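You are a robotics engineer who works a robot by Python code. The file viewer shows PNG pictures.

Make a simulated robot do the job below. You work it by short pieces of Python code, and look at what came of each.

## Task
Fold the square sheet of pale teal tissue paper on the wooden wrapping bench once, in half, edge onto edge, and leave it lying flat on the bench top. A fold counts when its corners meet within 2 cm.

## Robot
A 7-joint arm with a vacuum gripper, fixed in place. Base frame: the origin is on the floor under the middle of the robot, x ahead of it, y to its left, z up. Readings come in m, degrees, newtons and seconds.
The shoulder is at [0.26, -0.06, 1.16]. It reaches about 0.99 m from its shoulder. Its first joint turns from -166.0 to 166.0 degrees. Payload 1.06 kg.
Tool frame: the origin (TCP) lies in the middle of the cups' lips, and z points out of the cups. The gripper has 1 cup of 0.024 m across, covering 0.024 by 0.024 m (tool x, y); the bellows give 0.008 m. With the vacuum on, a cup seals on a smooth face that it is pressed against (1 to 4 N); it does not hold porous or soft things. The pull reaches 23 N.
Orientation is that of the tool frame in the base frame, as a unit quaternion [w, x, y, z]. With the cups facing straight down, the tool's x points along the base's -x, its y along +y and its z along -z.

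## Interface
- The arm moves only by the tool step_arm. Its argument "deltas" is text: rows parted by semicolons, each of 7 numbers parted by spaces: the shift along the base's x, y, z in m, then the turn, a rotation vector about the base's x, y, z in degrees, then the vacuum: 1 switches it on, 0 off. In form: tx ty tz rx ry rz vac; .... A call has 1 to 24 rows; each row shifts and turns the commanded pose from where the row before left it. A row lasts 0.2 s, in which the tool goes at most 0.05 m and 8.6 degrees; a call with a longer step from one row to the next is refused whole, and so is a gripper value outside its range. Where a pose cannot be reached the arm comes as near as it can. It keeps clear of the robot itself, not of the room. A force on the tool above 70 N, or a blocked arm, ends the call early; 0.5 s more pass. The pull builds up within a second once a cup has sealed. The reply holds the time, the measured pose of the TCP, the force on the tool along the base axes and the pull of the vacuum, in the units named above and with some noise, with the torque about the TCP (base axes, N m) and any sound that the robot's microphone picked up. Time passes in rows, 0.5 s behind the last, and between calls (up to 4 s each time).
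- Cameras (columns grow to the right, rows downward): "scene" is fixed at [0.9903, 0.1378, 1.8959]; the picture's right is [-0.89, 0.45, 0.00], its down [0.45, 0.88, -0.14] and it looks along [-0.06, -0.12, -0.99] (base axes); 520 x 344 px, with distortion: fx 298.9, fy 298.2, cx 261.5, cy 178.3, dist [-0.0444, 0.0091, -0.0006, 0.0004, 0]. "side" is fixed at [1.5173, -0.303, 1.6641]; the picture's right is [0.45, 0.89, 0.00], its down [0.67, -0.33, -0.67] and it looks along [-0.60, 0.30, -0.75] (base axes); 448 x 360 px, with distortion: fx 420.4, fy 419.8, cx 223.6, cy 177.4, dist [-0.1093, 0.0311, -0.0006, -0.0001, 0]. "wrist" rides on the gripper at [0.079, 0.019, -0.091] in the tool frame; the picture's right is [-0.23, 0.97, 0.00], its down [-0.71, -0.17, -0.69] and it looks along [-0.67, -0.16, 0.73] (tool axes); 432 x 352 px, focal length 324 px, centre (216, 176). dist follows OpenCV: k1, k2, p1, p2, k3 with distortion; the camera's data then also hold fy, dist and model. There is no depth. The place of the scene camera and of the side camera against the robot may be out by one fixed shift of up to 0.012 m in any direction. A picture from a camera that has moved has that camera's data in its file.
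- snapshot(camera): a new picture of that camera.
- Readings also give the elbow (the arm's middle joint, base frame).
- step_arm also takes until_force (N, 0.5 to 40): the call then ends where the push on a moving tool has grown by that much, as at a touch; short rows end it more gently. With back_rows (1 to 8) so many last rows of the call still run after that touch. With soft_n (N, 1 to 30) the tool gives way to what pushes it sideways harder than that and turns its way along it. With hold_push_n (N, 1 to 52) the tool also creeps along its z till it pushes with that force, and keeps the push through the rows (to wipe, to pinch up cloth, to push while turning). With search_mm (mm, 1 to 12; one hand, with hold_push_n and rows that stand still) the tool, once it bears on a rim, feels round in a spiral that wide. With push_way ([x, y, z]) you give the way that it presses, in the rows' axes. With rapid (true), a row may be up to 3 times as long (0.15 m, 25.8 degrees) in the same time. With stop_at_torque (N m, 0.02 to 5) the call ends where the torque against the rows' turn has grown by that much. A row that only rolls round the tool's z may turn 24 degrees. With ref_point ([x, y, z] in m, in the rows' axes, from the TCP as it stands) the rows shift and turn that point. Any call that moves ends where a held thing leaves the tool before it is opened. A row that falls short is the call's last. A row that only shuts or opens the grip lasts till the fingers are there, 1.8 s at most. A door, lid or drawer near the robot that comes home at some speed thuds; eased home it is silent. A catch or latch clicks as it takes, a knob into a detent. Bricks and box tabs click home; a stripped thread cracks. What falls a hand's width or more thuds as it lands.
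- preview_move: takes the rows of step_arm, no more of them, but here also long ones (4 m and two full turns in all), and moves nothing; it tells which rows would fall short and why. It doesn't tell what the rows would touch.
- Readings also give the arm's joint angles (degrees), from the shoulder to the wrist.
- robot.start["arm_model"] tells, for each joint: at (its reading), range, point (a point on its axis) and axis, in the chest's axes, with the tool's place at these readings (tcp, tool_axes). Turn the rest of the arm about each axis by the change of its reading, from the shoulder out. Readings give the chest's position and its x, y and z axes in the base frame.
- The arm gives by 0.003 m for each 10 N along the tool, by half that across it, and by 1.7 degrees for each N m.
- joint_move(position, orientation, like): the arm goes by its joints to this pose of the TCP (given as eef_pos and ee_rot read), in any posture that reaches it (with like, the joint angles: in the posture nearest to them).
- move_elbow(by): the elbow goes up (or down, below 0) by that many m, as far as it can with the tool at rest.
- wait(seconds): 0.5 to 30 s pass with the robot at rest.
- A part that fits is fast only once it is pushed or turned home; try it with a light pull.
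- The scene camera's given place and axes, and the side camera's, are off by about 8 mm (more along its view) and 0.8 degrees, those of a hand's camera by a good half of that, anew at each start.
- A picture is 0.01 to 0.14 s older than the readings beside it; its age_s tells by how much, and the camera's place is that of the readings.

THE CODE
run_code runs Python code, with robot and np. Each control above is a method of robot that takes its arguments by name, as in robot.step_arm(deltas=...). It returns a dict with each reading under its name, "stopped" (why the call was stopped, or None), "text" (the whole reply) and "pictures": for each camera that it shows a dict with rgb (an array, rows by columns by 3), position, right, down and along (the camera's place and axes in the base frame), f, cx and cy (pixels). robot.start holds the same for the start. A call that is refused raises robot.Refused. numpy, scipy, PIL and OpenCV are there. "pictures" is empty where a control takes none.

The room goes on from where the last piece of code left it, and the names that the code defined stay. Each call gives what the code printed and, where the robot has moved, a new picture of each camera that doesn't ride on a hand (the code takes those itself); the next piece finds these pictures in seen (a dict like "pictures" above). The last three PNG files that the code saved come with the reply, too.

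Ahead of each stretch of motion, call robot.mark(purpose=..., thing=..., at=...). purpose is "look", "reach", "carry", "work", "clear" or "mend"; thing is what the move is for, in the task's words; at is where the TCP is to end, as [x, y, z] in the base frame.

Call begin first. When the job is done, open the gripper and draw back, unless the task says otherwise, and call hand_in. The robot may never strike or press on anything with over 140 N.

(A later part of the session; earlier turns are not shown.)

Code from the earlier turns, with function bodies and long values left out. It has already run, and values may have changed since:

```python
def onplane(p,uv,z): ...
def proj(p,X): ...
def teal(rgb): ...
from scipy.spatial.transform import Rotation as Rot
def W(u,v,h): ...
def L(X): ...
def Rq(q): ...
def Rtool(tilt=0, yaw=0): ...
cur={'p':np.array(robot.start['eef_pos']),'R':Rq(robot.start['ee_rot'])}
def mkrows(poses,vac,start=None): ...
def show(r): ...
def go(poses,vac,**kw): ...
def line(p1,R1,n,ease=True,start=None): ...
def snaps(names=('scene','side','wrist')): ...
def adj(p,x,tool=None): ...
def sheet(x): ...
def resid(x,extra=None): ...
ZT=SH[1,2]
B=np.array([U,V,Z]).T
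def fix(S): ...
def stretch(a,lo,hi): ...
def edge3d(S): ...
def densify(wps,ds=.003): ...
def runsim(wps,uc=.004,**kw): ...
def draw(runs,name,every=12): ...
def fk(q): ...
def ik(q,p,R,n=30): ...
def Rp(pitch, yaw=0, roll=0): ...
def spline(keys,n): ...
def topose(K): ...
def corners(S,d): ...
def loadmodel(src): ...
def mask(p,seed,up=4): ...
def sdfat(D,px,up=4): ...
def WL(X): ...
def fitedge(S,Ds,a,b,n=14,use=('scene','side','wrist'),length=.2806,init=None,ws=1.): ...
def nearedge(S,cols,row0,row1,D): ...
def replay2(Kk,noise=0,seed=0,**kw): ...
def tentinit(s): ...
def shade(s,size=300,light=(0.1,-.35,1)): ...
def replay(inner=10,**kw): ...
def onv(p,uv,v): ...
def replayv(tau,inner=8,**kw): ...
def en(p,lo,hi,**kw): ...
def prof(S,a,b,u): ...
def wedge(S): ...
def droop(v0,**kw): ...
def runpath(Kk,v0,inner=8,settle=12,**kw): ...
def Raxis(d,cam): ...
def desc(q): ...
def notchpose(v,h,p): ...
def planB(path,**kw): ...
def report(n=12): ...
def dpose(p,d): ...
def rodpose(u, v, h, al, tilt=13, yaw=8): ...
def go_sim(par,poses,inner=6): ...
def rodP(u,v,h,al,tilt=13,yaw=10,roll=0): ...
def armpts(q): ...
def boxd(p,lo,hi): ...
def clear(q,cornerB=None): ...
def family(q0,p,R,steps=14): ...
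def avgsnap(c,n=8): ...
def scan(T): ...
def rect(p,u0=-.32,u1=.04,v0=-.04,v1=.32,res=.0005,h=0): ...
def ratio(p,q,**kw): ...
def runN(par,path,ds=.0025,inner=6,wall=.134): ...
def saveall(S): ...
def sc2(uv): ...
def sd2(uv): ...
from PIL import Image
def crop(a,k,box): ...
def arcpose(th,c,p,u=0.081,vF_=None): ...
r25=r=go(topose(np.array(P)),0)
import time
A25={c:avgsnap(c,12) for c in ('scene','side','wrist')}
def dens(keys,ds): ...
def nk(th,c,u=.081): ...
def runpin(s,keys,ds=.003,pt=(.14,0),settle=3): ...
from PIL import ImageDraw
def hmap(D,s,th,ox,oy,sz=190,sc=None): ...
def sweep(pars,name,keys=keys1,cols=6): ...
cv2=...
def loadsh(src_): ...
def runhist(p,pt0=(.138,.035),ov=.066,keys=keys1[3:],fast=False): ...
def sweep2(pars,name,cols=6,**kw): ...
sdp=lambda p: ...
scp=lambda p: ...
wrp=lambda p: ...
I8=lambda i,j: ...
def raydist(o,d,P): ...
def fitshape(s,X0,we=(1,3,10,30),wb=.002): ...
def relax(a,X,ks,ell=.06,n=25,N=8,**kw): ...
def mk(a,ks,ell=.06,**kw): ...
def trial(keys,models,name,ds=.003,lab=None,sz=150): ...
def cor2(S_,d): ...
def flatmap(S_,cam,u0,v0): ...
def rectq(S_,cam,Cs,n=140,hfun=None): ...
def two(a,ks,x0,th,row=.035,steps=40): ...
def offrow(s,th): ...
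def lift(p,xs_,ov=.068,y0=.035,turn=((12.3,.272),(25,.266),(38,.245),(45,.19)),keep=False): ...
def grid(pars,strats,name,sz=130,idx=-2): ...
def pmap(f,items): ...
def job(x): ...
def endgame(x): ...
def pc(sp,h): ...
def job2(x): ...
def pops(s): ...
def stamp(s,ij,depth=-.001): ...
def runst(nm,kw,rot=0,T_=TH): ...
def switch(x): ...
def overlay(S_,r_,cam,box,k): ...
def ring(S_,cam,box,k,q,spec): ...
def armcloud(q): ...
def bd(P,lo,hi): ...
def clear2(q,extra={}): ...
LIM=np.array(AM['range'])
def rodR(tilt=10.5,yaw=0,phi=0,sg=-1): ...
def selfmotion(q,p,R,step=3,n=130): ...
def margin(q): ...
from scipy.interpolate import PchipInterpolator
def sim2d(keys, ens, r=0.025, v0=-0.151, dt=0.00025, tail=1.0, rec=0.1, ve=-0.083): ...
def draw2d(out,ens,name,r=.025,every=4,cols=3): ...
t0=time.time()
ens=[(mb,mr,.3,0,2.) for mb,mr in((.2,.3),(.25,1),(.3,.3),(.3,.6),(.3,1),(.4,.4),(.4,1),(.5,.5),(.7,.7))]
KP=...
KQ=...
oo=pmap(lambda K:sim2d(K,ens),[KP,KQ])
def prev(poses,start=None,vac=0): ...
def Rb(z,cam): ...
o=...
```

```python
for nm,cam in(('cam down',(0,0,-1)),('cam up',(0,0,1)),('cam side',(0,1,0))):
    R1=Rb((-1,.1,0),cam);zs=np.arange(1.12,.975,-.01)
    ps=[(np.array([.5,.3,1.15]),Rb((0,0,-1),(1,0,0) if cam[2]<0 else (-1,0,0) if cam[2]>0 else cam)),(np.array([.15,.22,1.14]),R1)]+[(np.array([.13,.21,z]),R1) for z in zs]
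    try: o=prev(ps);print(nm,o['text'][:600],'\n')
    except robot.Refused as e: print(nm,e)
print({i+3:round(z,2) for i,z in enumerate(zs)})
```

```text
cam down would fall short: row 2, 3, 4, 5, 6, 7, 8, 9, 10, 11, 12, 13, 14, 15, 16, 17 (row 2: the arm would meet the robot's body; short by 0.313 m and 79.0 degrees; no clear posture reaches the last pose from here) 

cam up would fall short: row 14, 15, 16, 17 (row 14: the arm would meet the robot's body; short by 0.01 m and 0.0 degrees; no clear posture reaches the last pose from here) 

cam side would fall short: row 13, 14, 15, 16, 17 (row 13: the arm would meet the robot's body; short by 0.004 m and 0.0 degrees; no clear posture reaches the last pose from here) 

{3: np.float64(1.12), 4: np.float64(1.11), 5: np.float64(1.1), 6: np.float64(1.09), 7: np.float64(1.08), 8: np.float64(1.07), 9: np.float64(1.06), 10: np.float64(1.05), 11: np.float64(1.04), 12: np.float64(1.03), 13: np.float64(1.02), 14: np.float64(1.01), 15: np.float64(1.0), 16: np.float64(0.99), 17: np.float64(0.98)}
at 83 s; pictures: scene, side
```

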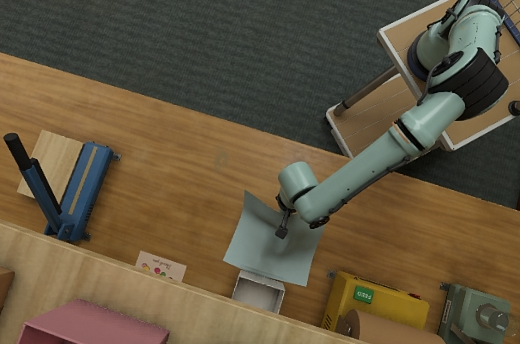

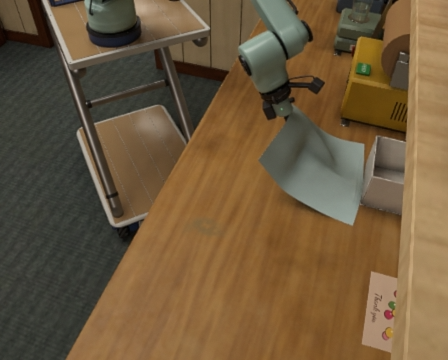

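```python
for nm,cam in(('cam down',(0,0,-1)),('cam 45',(0,1,-1))):
    R0=Rb((-1,.1,0),(0,1,0));R1=Rb((-1,.1,0),cam);zs=np.arange(1.12,.975,-.01)
    ps=[(np.array([.5,.3,1.15]),Rb((0,0,-1),(0,1,0))),(np.array([.15,.22,1.14]),R0),(np.array([.14,.21,1.135]),R1)]+[(np.array([.13,.21,z]),R1) for z in zs]
    try: o=prev(ps);print(nm,o['text'][:600],'\n')
    except robot.Refused as e: print(nm,e)
print({i+4:float(round(z,2)) for i,z in enumerate(zs)})
```

```text
cam down would fall short: row 8, 9, 10, 11, 12, 13, 14, 15, 16, 17, 18 (row 8: the arm would meet the robot's body; short by 0.004 m and 0.0 degrees; no clear posture reaches the last pose from here) 

cam 45 would fall short: row 14, 15, 16, 17, 18 (row 14: the arm would meet the robot's body; short by 0.004 m and 0.0 degrees; no clear posture reaches the last pose from here) 

{4: 1.12, 5: 1.11, 6: 1.1, 7: 1.09, 8: 1.08, 9: 1.07, 10: 1.06, 11: 1.05, 12: 1.04, 13: 1.03, 14: 1.02, 15: 1.01, 16: 1.0, 17: 0.99, 18: 0.98}
at 83 s; pictures: scene, side
```

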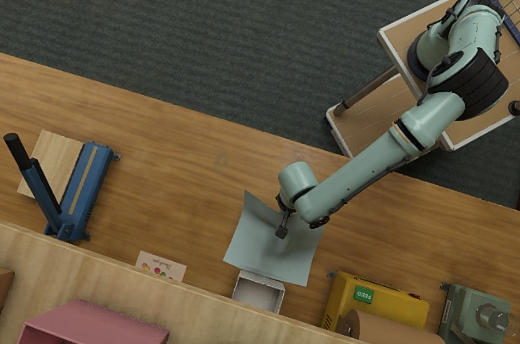

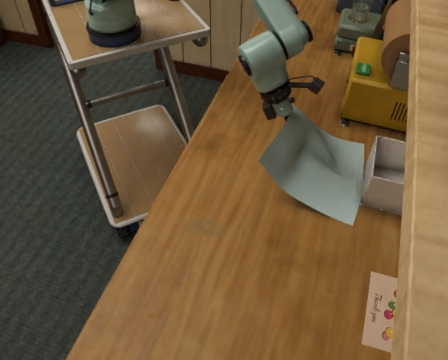

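```python
u_,v_,h_=L(cur['p'])
K=spline([(0,u_,v_,h_,63,0,0),(.4,.081,.137,.088,61,0,0),(.75,.081,.10,.046,63,0,0),(1,.081,.068,.024,68,0,0)],14)
q=np.array(r25['joint angles'])
for p_,R_ in topose(K): q=ik(q,p_,R_)
print(desc(q),clear2(q))
robot.mark(purpose='mend',thing='sheet of tissue paper',at=[float(x) for x in W(*K[-1][:3])])
r26=r=go(topose(K),0)
S26=S=fix(snaps());saveall(S)
```

```text
q [-22  51 -10  92  46  25  98] elbow [ 0.26 -0.15  0.49] wrist [ 0.081 -0.006  0.208] fore-end [0.106 0.052 0.231] {'bench': (0.02, 'tool'), 'cart': (0.199, 'upper'), 'box': (0.239, 'cam'), 'disp': (0.243, 'cam'), 'shelf': (0.232, 'cam')}
t 86.4 L [0.0813 0.068  0.0224] z [ 0.004  0.374 -0.927] F [1.2, 0.0, 0.1] pull 0.2 stop None q [-22.1, 50.5, -10.2, 91.7, 46.3, 25.5, 98.5]
at 86 s; pictures: scene, side, wrist.png, scene.png, side.png
```

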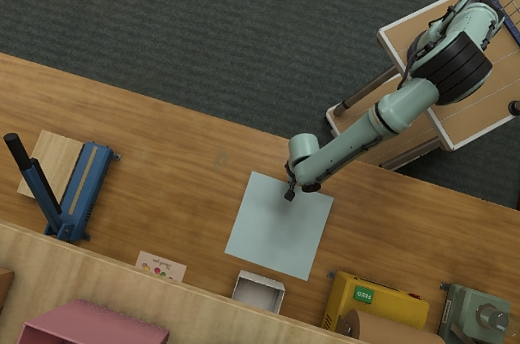

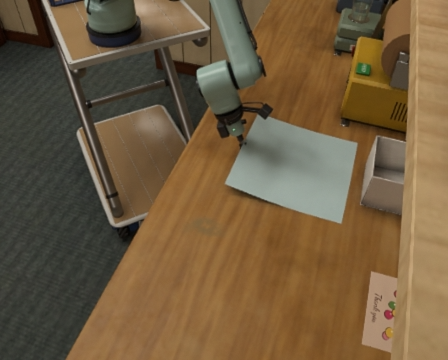

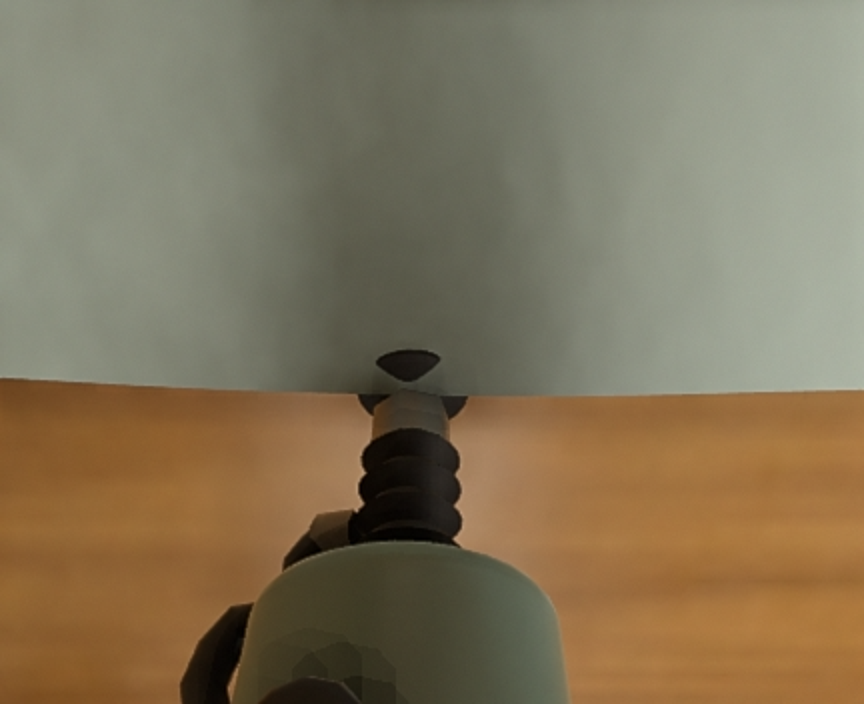

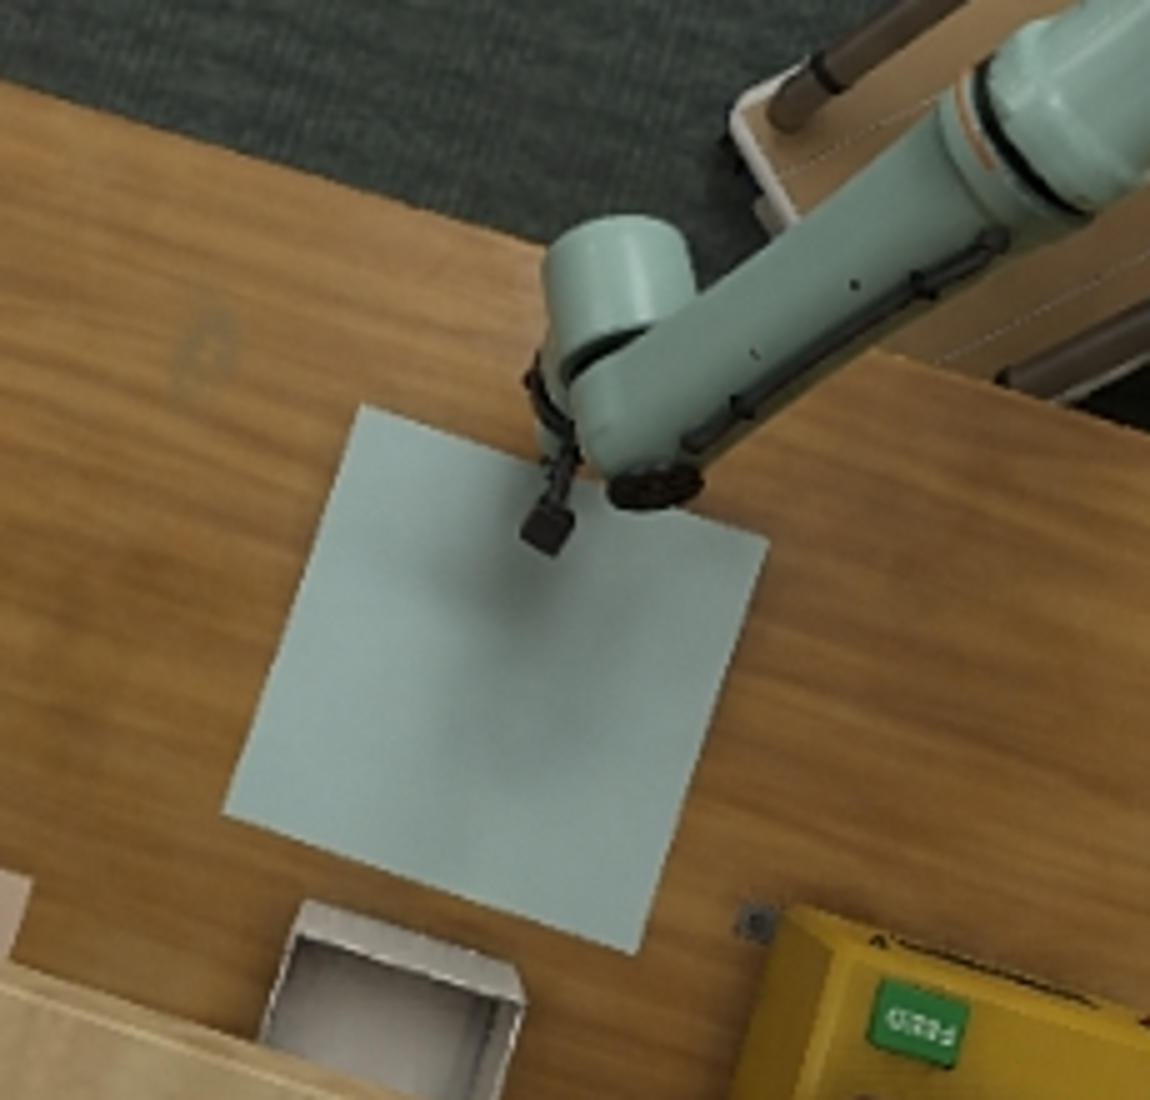

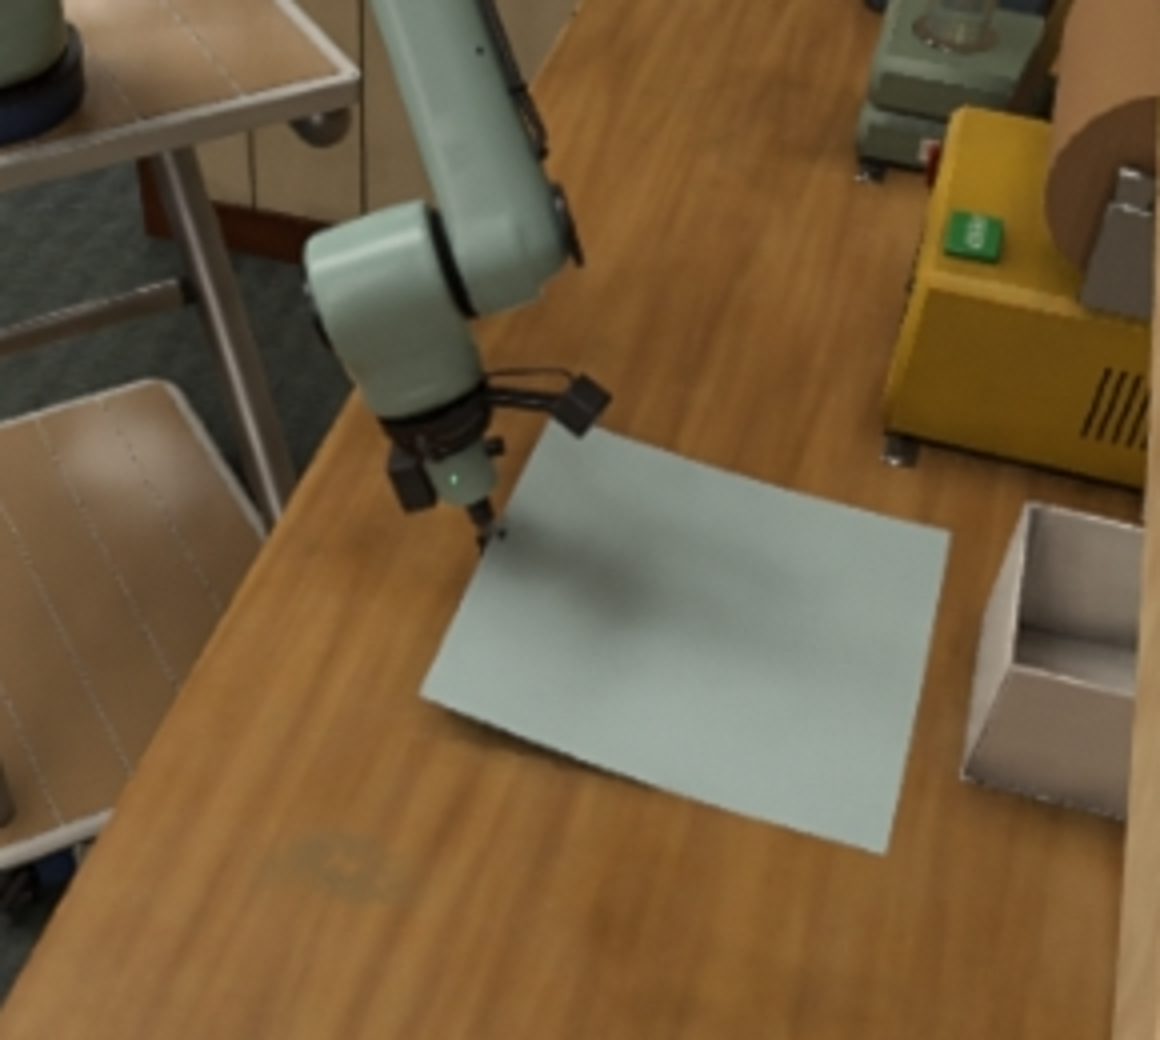

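```python
u_,v_,h_=L(cur['p'])
K=spline([(0,u_,v_,h_,68,0,0),(.45,.081,.061,.0125,63,0,0),(1,.081,.028,.012,60,0,0)],7)
robot.mark(purpose='mend',thing='sheet of tissue paper',at=[float(x) for x in W(*K[-1][:3])])
r27=r=go(topose(K),0)
S27=S=fix(snaps());saveall(S)
```

```text
t 88.2 L [0.0796 0.0297 0.0112] z [-0.     0.498 -0.867] F [0.3, 1.1, 1.3] pull 0.1 stop None q [-3.8, 48.1, 7.9, 100.3, 57.9, 13.6, 75.0]
at 88 s; pictures: scene, side, wrist.png, scene.png, side.png
```

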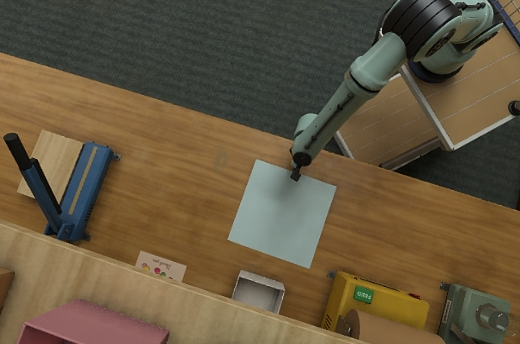

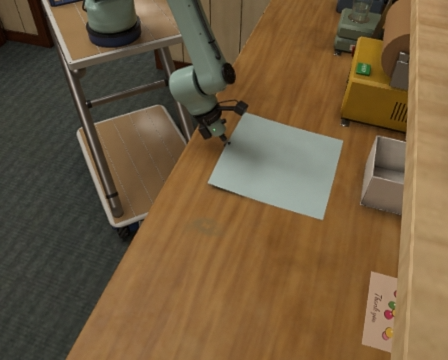

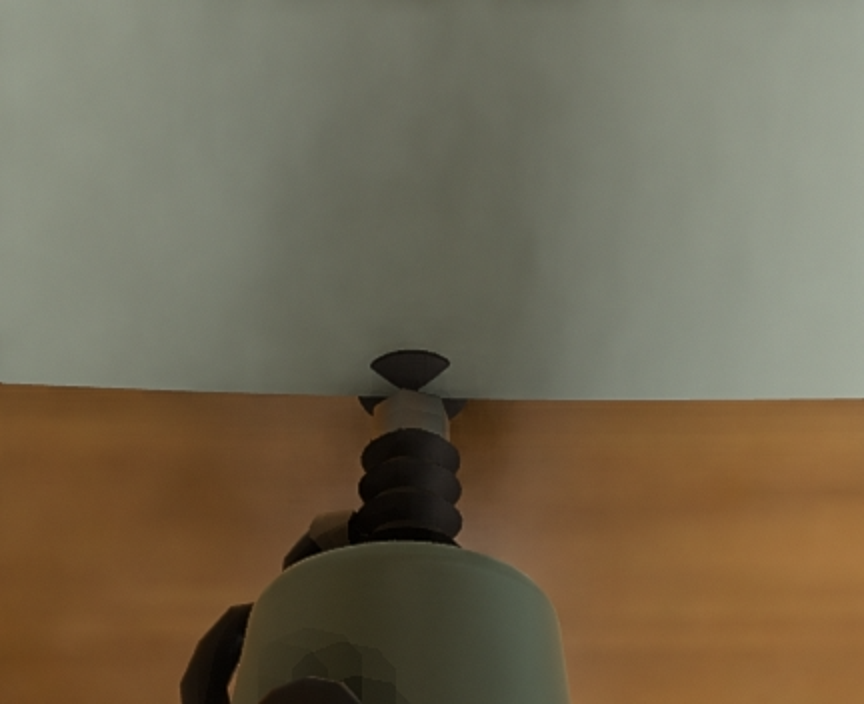

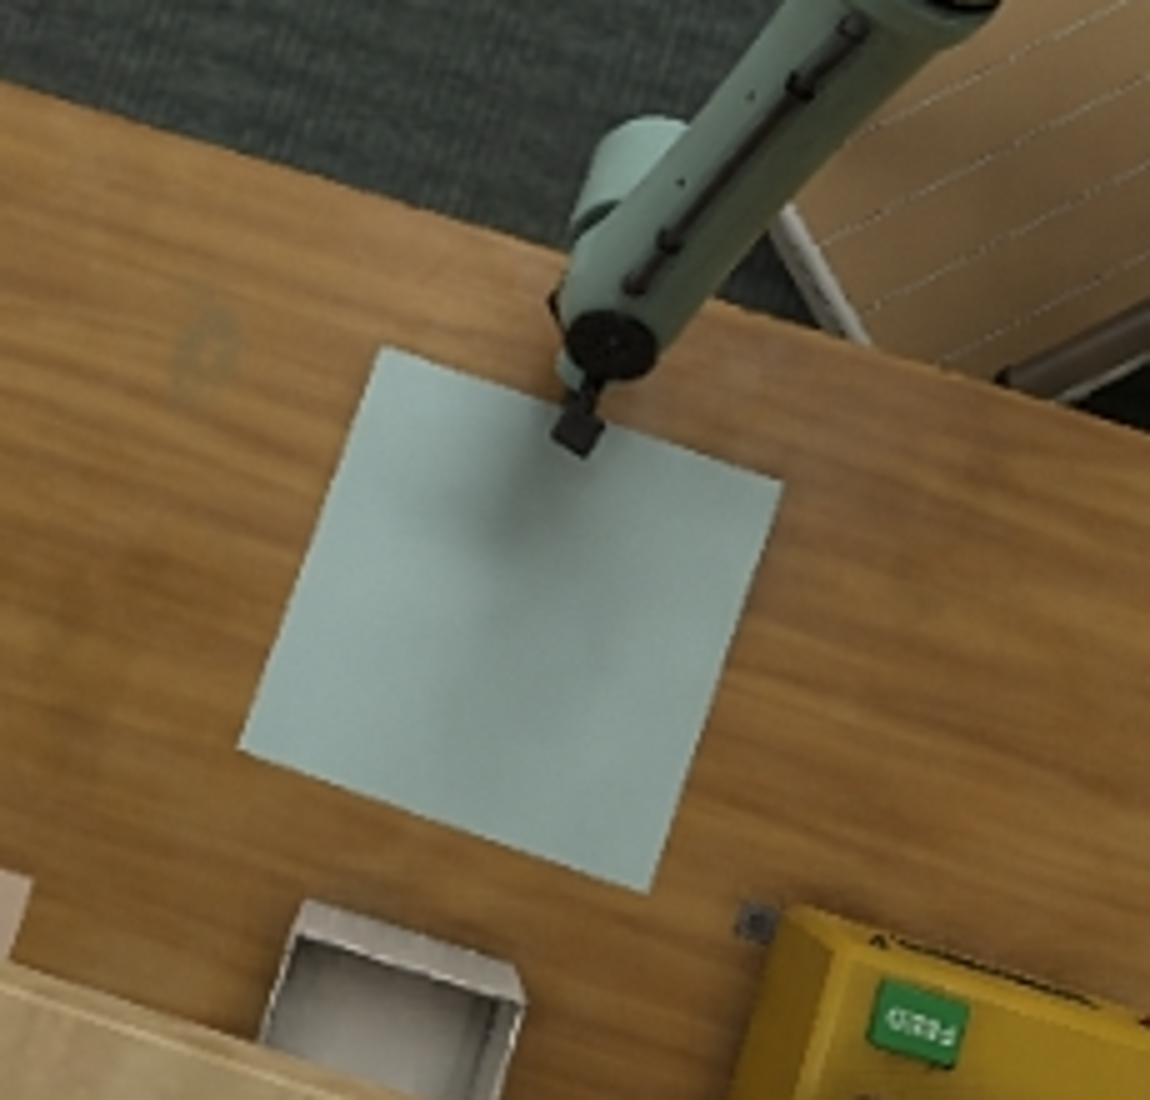

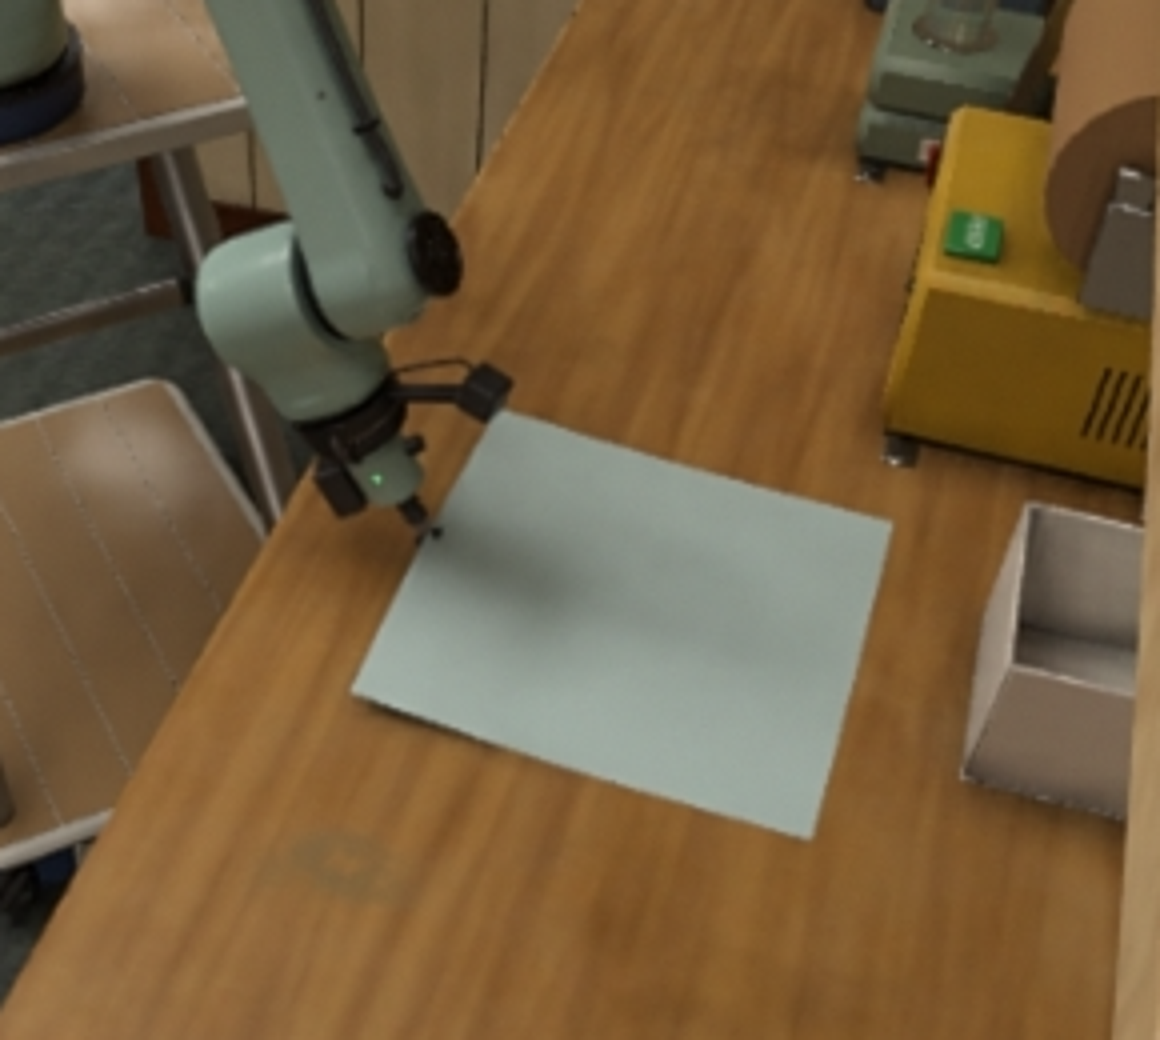

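```python
u_,v_,h_=L(cur['p'])
K=spline([(0,u_,v_,h_,60,0,0),(.45,.081,.026,.007,86,0,0),(.7,.081,.02,.0048,100,0,0),(1,.081,-.004,.0048,100,0,0)],11)
q=np.array(r27['joint angles'])
for p_,R_ in topose(K): q=ik(q,p_,R_)
print(desc(q),clear2(q))
robot.mark(purpose='mend',thing='sheet of tissue paper',at=[float(x) for x in W(*K[-1][:3])])
r28=r=go(topose(K),0)
S28=S=fix(snaps());saveall(S)
```

```text
q [-37  60 -29  88  28  49 120] elbow [ 0.33 -0.1   0.44] wrist [0.081 0.03  0.2  ] fore-end [0.128 0.079 0.191] {'bench': (0.003, 'tool'), 'cart': (0.183, 'upper'), 'box': (0.245, 'cam'), 'disp': (0.223, 'fore'), 'shelf': (0.217, 'fend')}
t 90.7 L [ 0.081  -0.0032  0.0029] z [ 0.003 -0.173 -0.985] F [-0.2, 0.2, 0.8] pull 0.1 stop None q [-36.6, 59.2, -28.7, 88.2, 27.3, 48.9, 120.3]
at 91 s; pictures: scene, side, wrist.png, scene.png, side.png
```

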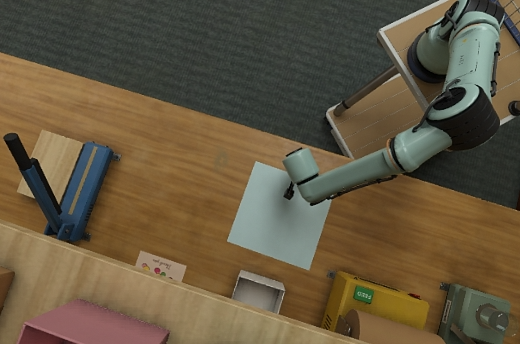

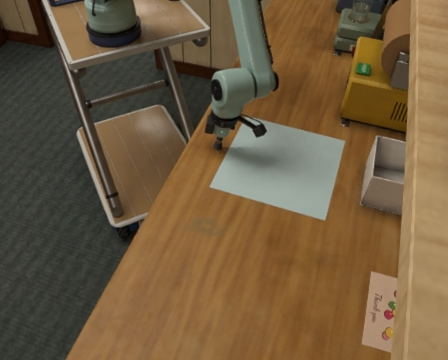

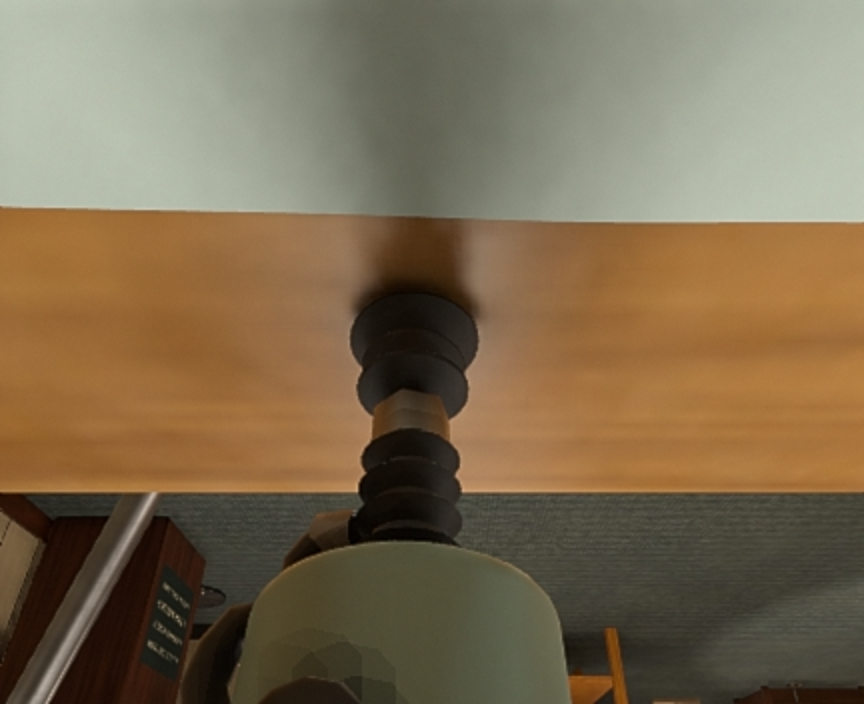

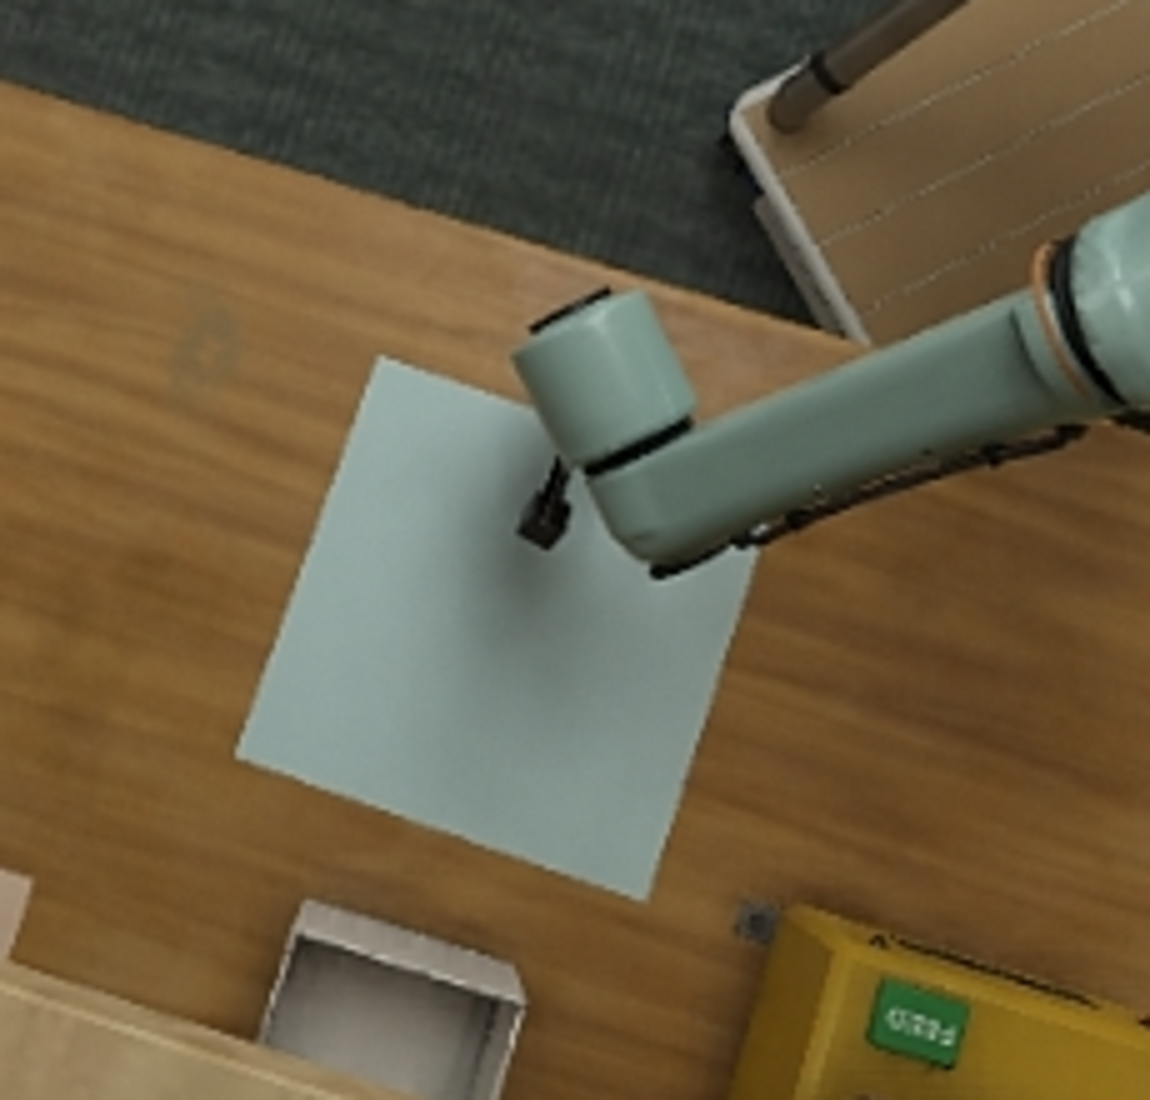

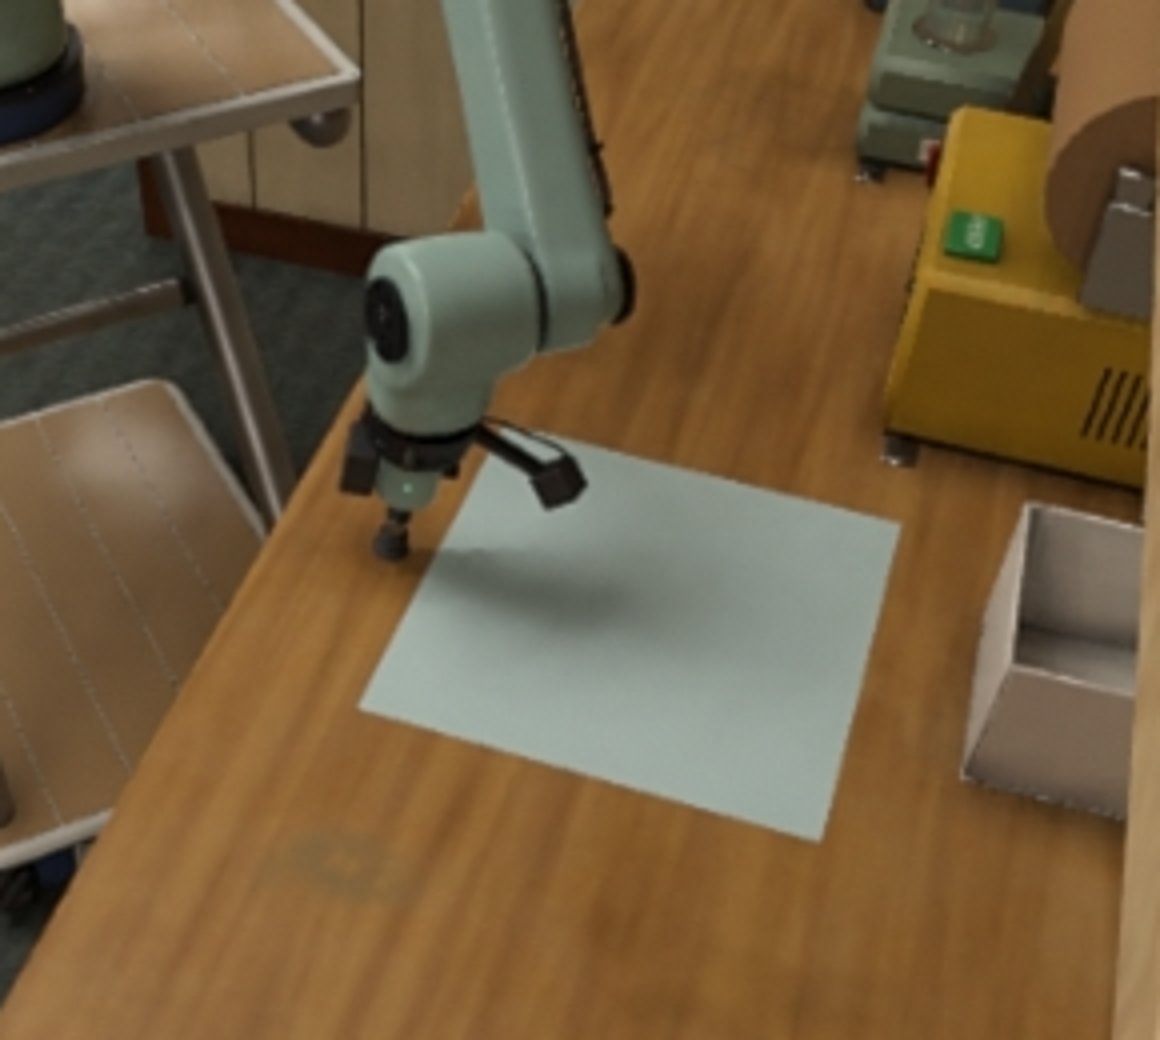

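```python
c28=corners(S28,{'A':((380,354),(358,709)),'C':((647,902),(902,524)),'D':((235,755),(822,842))})
A28={c:avgsnap(c,20) for c in('scene','side')}
Ac,Cc,Dc=[c28[k]*[1,1,0] for k in'ACD'];Bc=Ac+Cc-Dc;ctr=(Ac+Cc)/2;print('centre',ctr,'yaw',np.degrees(np.arctan2(*(Cc-Dc)[[1,0]])),np.degrees(np.arctan2(*((Dc-Ac)*[-1,1,1])[[0,1]])))
im=Image.new('L',(1200,600))
for j,cam in enumerate(('scene','side')):
    g=rectq(A28,cam,[Ac,Bc,Cc,Dc]);m=(g>95)*1.;m[:3]=0;m[-3:]=0;m[:,:3]=0;m[:,-3:]=0;m=cv2.erode(m,np.ones((3,3)));bl=lambda s_:cv2.GaussianBlur(g*m,(0,0),s_)/np.maximum(cv2.GaussianBlur(m,(0,0),s_),1e-3)
    I_=Image.fromarray(stretch((bl(2)-bl(8))*m,-2.5,2.5)).resize((576,576),Image.BICUBIC);D=ImageDraw.Draw(I_)
    for a in range(9):
        for b in range(9): D.ellipse([a*72-1,b*72-1,a*72+1,b*72+1],fill=255)
    im.paste(I_,(600*j,0))
im.save('a.png')
camp=np.array([.079,.019,-.091]);cal=np.array([-.67,-.16,.73]);cal/=np.linalg.norm(cal);crt=np.array([-.23,.97,0]);crt-=cal*(crt@cal);crt/=np.linalg.norm(crt);cdn=np.cross(cal,crt);print(cdn)
def cube(back=.014,hs=(.012,.012,.012)):
    return np.array([camp-back*cal+a*hs[0]*crt+b*hs[1]*cdn+c*hs[2]*cal for a in(-1,1) for b in(-1,1) for c in(-1,1)])
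def cubeov(S_,r_,cam,k=22,**kw):
    R=Rq(r_['ee_rot']);P=np.array(r_['eef_pos'])+R.apply(cube(**kw));px=proj(S_[cam],P);c=px.mean(0).round().astype(int);box=(c[0]-12,c[1]-12,c[0]+12,c[1]+12);im=crop(stretch(np.asarray(S_[cam]['rgb']),10,140),k,box);D=ImageDraw.Draw(im);q_=(px+.5-box[:2])*k
    for a in range(8):
        for b in(1,2,4):
            if not a&b: D.line([tuple(q_[a]),tuple(q_[a|b])],fill='red')
    return im
im=Image.new('RGB',(1600,1060))
for i,(S_,r_) in enumerate(((A25,r25),(S26,r26),(A28,r28))):
    for j,cam in enumerate(('side','scene')): im.paste(cubeov(S_,r_,cam),(532*i,530*j))
im.save('b.png')
```

```text
A [-0.0522  0.0208 -0.0033] [0.0011 0.0011]
C [ 0.2207  0.3104 -0.0037] [0.0005 0.0005]
D [-0.0613  0.3016 -0.001 ] [0.0008 0.0008]
centre [ 0.08426136  0.16559748 -0.        ] yaw 1.7865519231633717 1.858681833831639
[-0.70769216 -0.1678033  -0.68630449]
at 91 s; pictures: a.png, b.png
```

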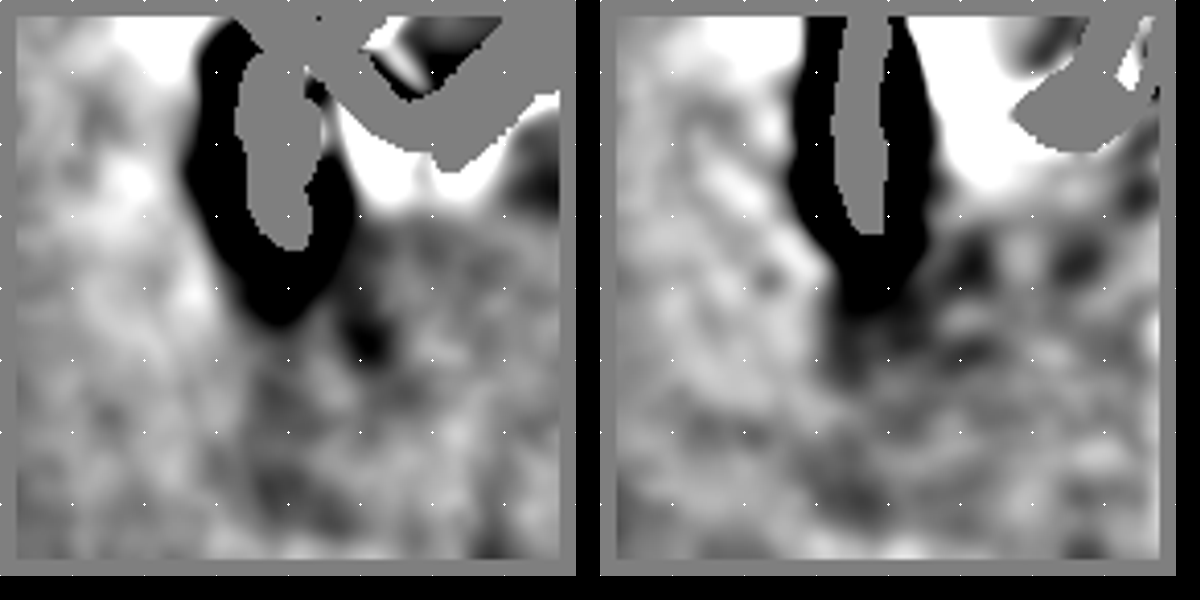

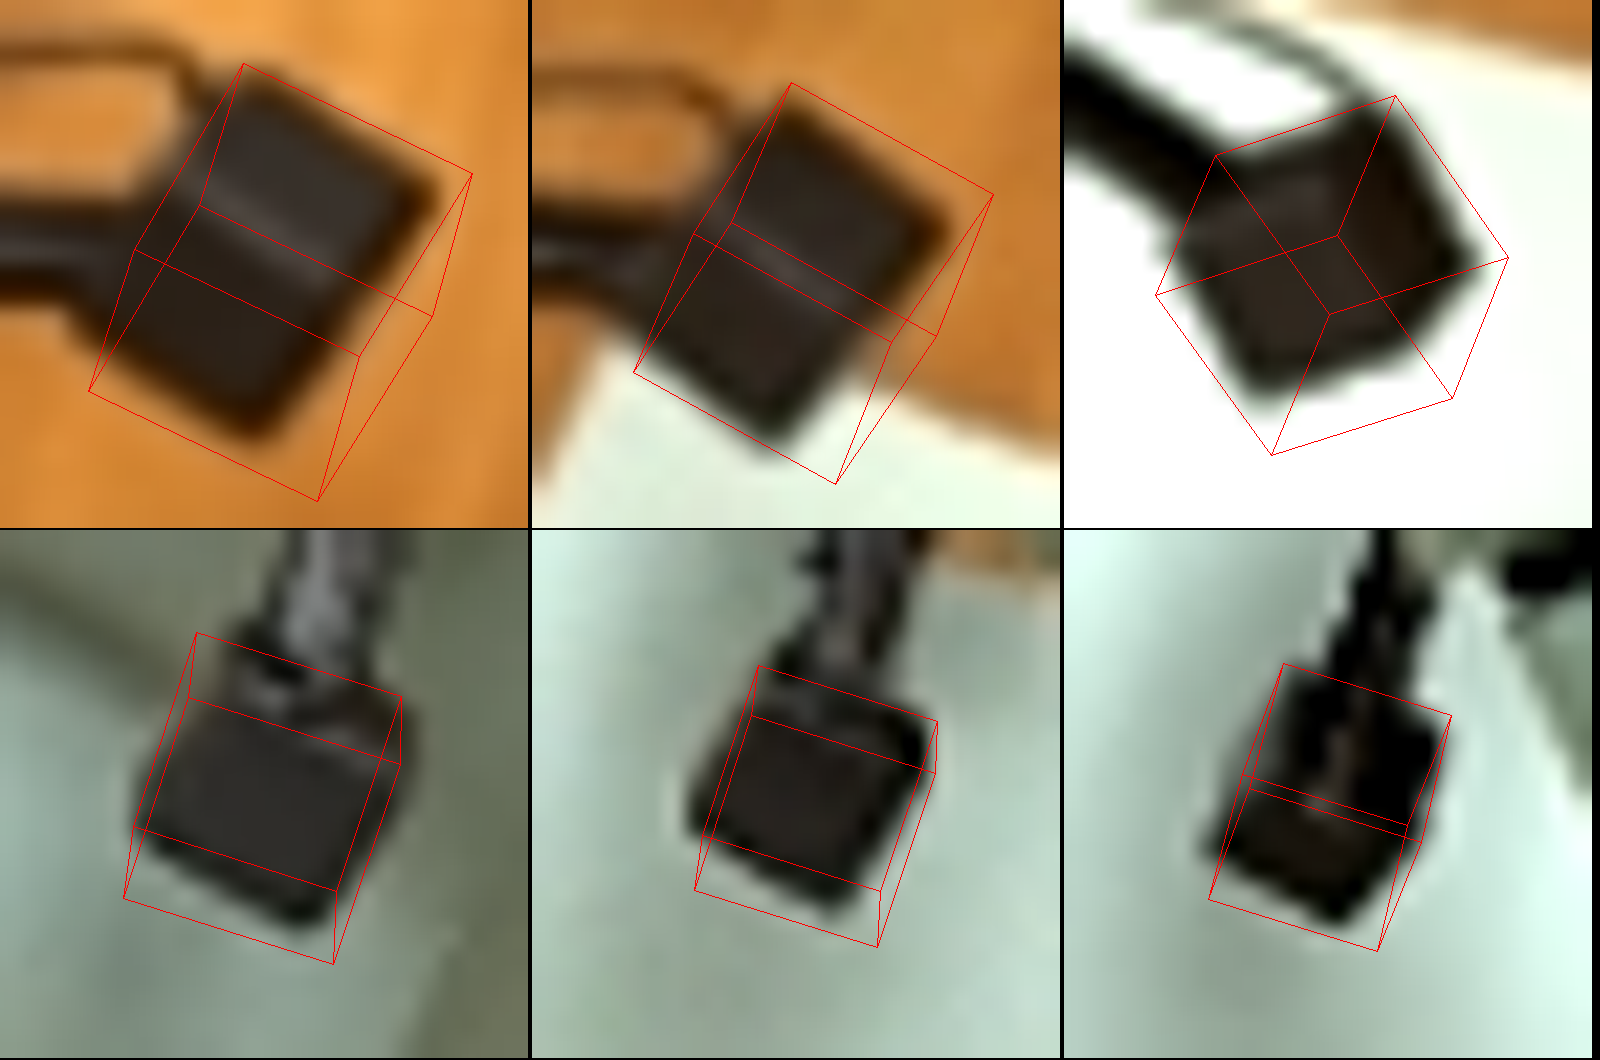

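```python
wp=S28['wrist'];print('bench edge',[L(onplane(wp,np.array(x)/2,ZT))[0].round(4) for x in((20,492),(250,492),(600,492),(850,492))])
c1=np.array([0,0,-.003]);c2=camp-.014*cal+.002*cdn;fe_=(c2-c1);FL=np.linalg.norm(fe_);fe_/=FL;fb=np.array([0,0,-1.]);fb-=fe_*(fb@fe_);fb/=np.linalg.norm(fb);print(FL)
def forkpose(u,v,h,beta,yaw=0,tilt=0):
    # (u,v,h): middle of the line cup-camera; beta: body above horizontal; yaw: camera end toward +v; tilt: camera end up
    y,t,b=np.radians([yaw,tilt,beta]);e=np.array([np.cos(y)*np.cos(t),np.sin(y)*np.cos(t),np.sin(t)]);o=np.array([np.sin(y),-np.cos(y),0]);up=np.array([-np.cos(y)*np.sin(t),-np.sin(y)*np.sin(t),np.cos(t)]);bb=B@(np.cos(b)*o+np.sin(b)*up);eb=B@e
    R=Rot.from_matrix(np.array([eb,bb,np.cross(eb,bb)]).T@np.array([fe_,fb,np.cross(fe_,fb)]));return W(u,v,h)-R.apply((c1+c2)/2),R
def Rvert(ang): return Raxis((0,0,-1),(np.cos(np.radians(ang)),np.sin(np.radians(ang)),0))
from scipy.spatial.transform import RotationSpline,Slerp
def through(keys,n):
    # keys: (t,p,R); smooth path through them
    t=np.array([k[0] for k in keys],float);tt=np.linspace(t[0],t[-1],n+1)[1:];P=PchipInterpolator(t,np.array([k[1] for k in keys]))(tt);R0=keys[len(keys)//2][2]
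    rv=PchipInterpolator(t,np.array([(k[2]*R0.inv()).as_rotvec() for k in keys]))(tt);return [(p,Rot.from_rotvec(w)*R0) for p,w in zip(P,rv)]
def check(poses,q,start=None,extra={},every=0):
    p0,R0=(cur['p'],cur['R']) if start is None else start;mx=[0,0];worst={};mg=999;dq=0
    for i,(p,R) in enumerate(poses):
        mx=[max(mx[0],np.linalg.norm(p-p0)),max(mx[1],np.degrees((R*R0.inv()).magnitude()))]
        q0=q
        for pp,RR in line(p,R,3,False,(p0,R0)): q=ik(q,pp,RR,4)
        p0,R0=p,R;dq=max(dq,abs(q-q0).max());mg=min(mg,float(np.minimum(q-LIM[:,0],LIM[:,1]-q).min()))
        for k,v in clear2(q,extra).items():
            if k not in worst or v[0]<worst[k][0]: worst[k]=(v[0],v[1],i)
        if every and i%every==0: print('   ',i,desc(q))
    print('step %.3f %.1f margin %.0f dq %.0f err %.4f'%(*mx,mg,dq,np.linalg.norm(fk(q)[0][7]-p0)),worst,'\n  ',desc(q));return q
q0=np.array(r28['joint angles']);cu,cv_=ctr[:2];Ra,Rb_=Rvert(5),Rvert(5+88.2)
P1=through([(0,cur['p'],cur['R']),(.25,W(.082,.005,.028),Slerp([0,1],Rot.concatenate([cur['R'],Ra]))(.25)),(.8,W(cu,cv_-.008,.025),Slerp([0,1],Rot.concatenate([cur['R'],Ra]))(.88)),(1,W(cu,cv_,.006),Ra)],13)
P1+=line(W(cu,cv_,-.003),Ra,3,True,P1[-1])
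q1=check(P1,q0)
P2=through([(0,W(cu,cv_,-.003),Ra),(.15,W(cu,cv_-.012,-.003),Rvert(5+5)),(.8,W(.081,.035,-.003),Rvert(5+83)),(1,W(.081,.016,-.003),Rb_)],16)
q2=check(P2,q1,P1[-1])
F0=forkpose(.081,-.165,.02,10);F1=forkpose(.081,-.15,-.024,-5);F2=forkpose(.081,-.102,-.024,-5)
sl=Slerp([0,1],Rot.concatenate([Rb_,F1[1]]));print(np.degrees((F1[1]*Rb_.inv()).magnitude()))
P3=through([(0,*P2[-1]),(.1,W(.078,.012,.022),sl(.04)),(.45,W(.045,-.09,.05),sl(.5)),(.72,F0[0],sl(.88)),(.87,*F1),(1,*F2)],22)
sheetbox={'sheet':([-.06,-.125,-.007],[.222,0,.001],())}
q3=check(P3,q2,P2[-1],sheetbox,3);print(clear2(q3,sheetbox))
```

```text
bench edge [array([ 0.1946, -0.0781,  0.    ]), array([ 0.1281, -0.0785,  0.    ]), array([ 0.0274, -0.0792,  0.    ]), array([-0.0443, -0.0796,  0.    ])]
0.13380840909600028
step 0.029 8.4 margin 51 dq 6 err 0.0000 {'bench': (-0.003, 'tool', 15), 'cart': (0.167, 'upper', 14), 'box': (0.152, 'fend', 15), 'disp': (0.128, 'cam', 9), 'shelf': (0.104, 'fend', 10)} 
   q [-26  67  -5  61   6  53  57] elbow [ 0.27 -0.1   0.39] wrist [0.084 0.166 0.195] fore-end [0.146 0.194 0.195]
step 0.014 9.9 margin 52 dq 7 err 0.0000 {'bench': (-0.003, 'tool', 0), 'cart': (0.168, 'upper', 0), 'box': (0.155, 'fend', 0), 'disp': (0.133, 'fend', 0), 'shelf': (0.118, 'fend', 0)} 
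   q [-34  57 -25  90  33  41 118] elbow [ 0.32 -0.11  0.45] wrist [0.081 0.016 0.195] fore-end [0.123 0.069 0.195]
100.09518099243842
    0 q [-35  56 -26  91  33  40 118] elbow [ 0.32 -0.12  0.46] wrist [0.084 0.013 0.208] fore-end [0.127 0.066 0.208]
    3 q [-38  52 -29  99  32  29 114] elbow [ 0.35 -0.13  0.49] wrist [ 0.106 -0.015  0.227] fore-end [0.148 0.039 0.224]
    6 q [-40  47 -28 114  35   1 104] elbow [ 0.36 -0.15  0.52] wrist [ 0.145 -0.087  0.219] fore-end [ 0.182 -0.03   0.214]
    9 q [-32  45 -17 128  29 -34 102] elbow [ 0.32 -0.16  0.52] wrist [ 0.172 -0.164  0.183] fore-end [ 0.212 -0.109  0.175]
    12 q [-26  56 -16 135  21 -71 106] elbow [ 0.28 -0.13  0.46] wrist [ 0.175 -0.24   0.117] fore-end [ 0.218 -0.19   0.098]
    15 q [-23  71 -16 132  21 -99 107] elbow [ 0.24 -0.1   0.36] wrist [ 0.166 -0.285  0.042] fore-end [ 0.208 -0.238  0.015]
    18 q [ -22   82  -15  122   25 -110  104] elbow [ 0.23 -0.09  0.28] wrist [ 0.159 -0.281 -0.035] fore-end [ 0.2   -0.233 -0.062]
    21 q [ -24   80  -14  118   26 -103  100] elbow [ 0.25 -0.08  0.29] wrist [ 0.159 -0.232 -0.035] fore-end [ 0.201 -0.183 -0.058]
step 0.021 7.1 margin 5 dq 13 err 0.0000 {'bench': (-0.007, 'cam', 21), 'cart': (0.134, 'upper', 18), 'box': (0.244, 'cam', 0), 'disp': (0.234, 'fend', 0), 'shelf': (0.224, 'fend', 0), 'sheet': (-0.011, 'fore', 21)} 
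   q [ -24   80  -14  118   26 -103  100] elbow [ 0.25 -0.08  0.29] wrist [ 0.159 -0.232 -0.035] fore-end [ 0.201 -0.183 -0.058]
{'bench': (-0.007, 'cam'), 'cart': (0.14, 'upper'), 'box': (0.396, 'elbow'), 'disp': (0.301, 'elbow'), 'shelf': (0.339, 'elbow'), 'sheet': (-0.011, 'fore')}
at 91 s; pictures: none, as the robot has not moved
```

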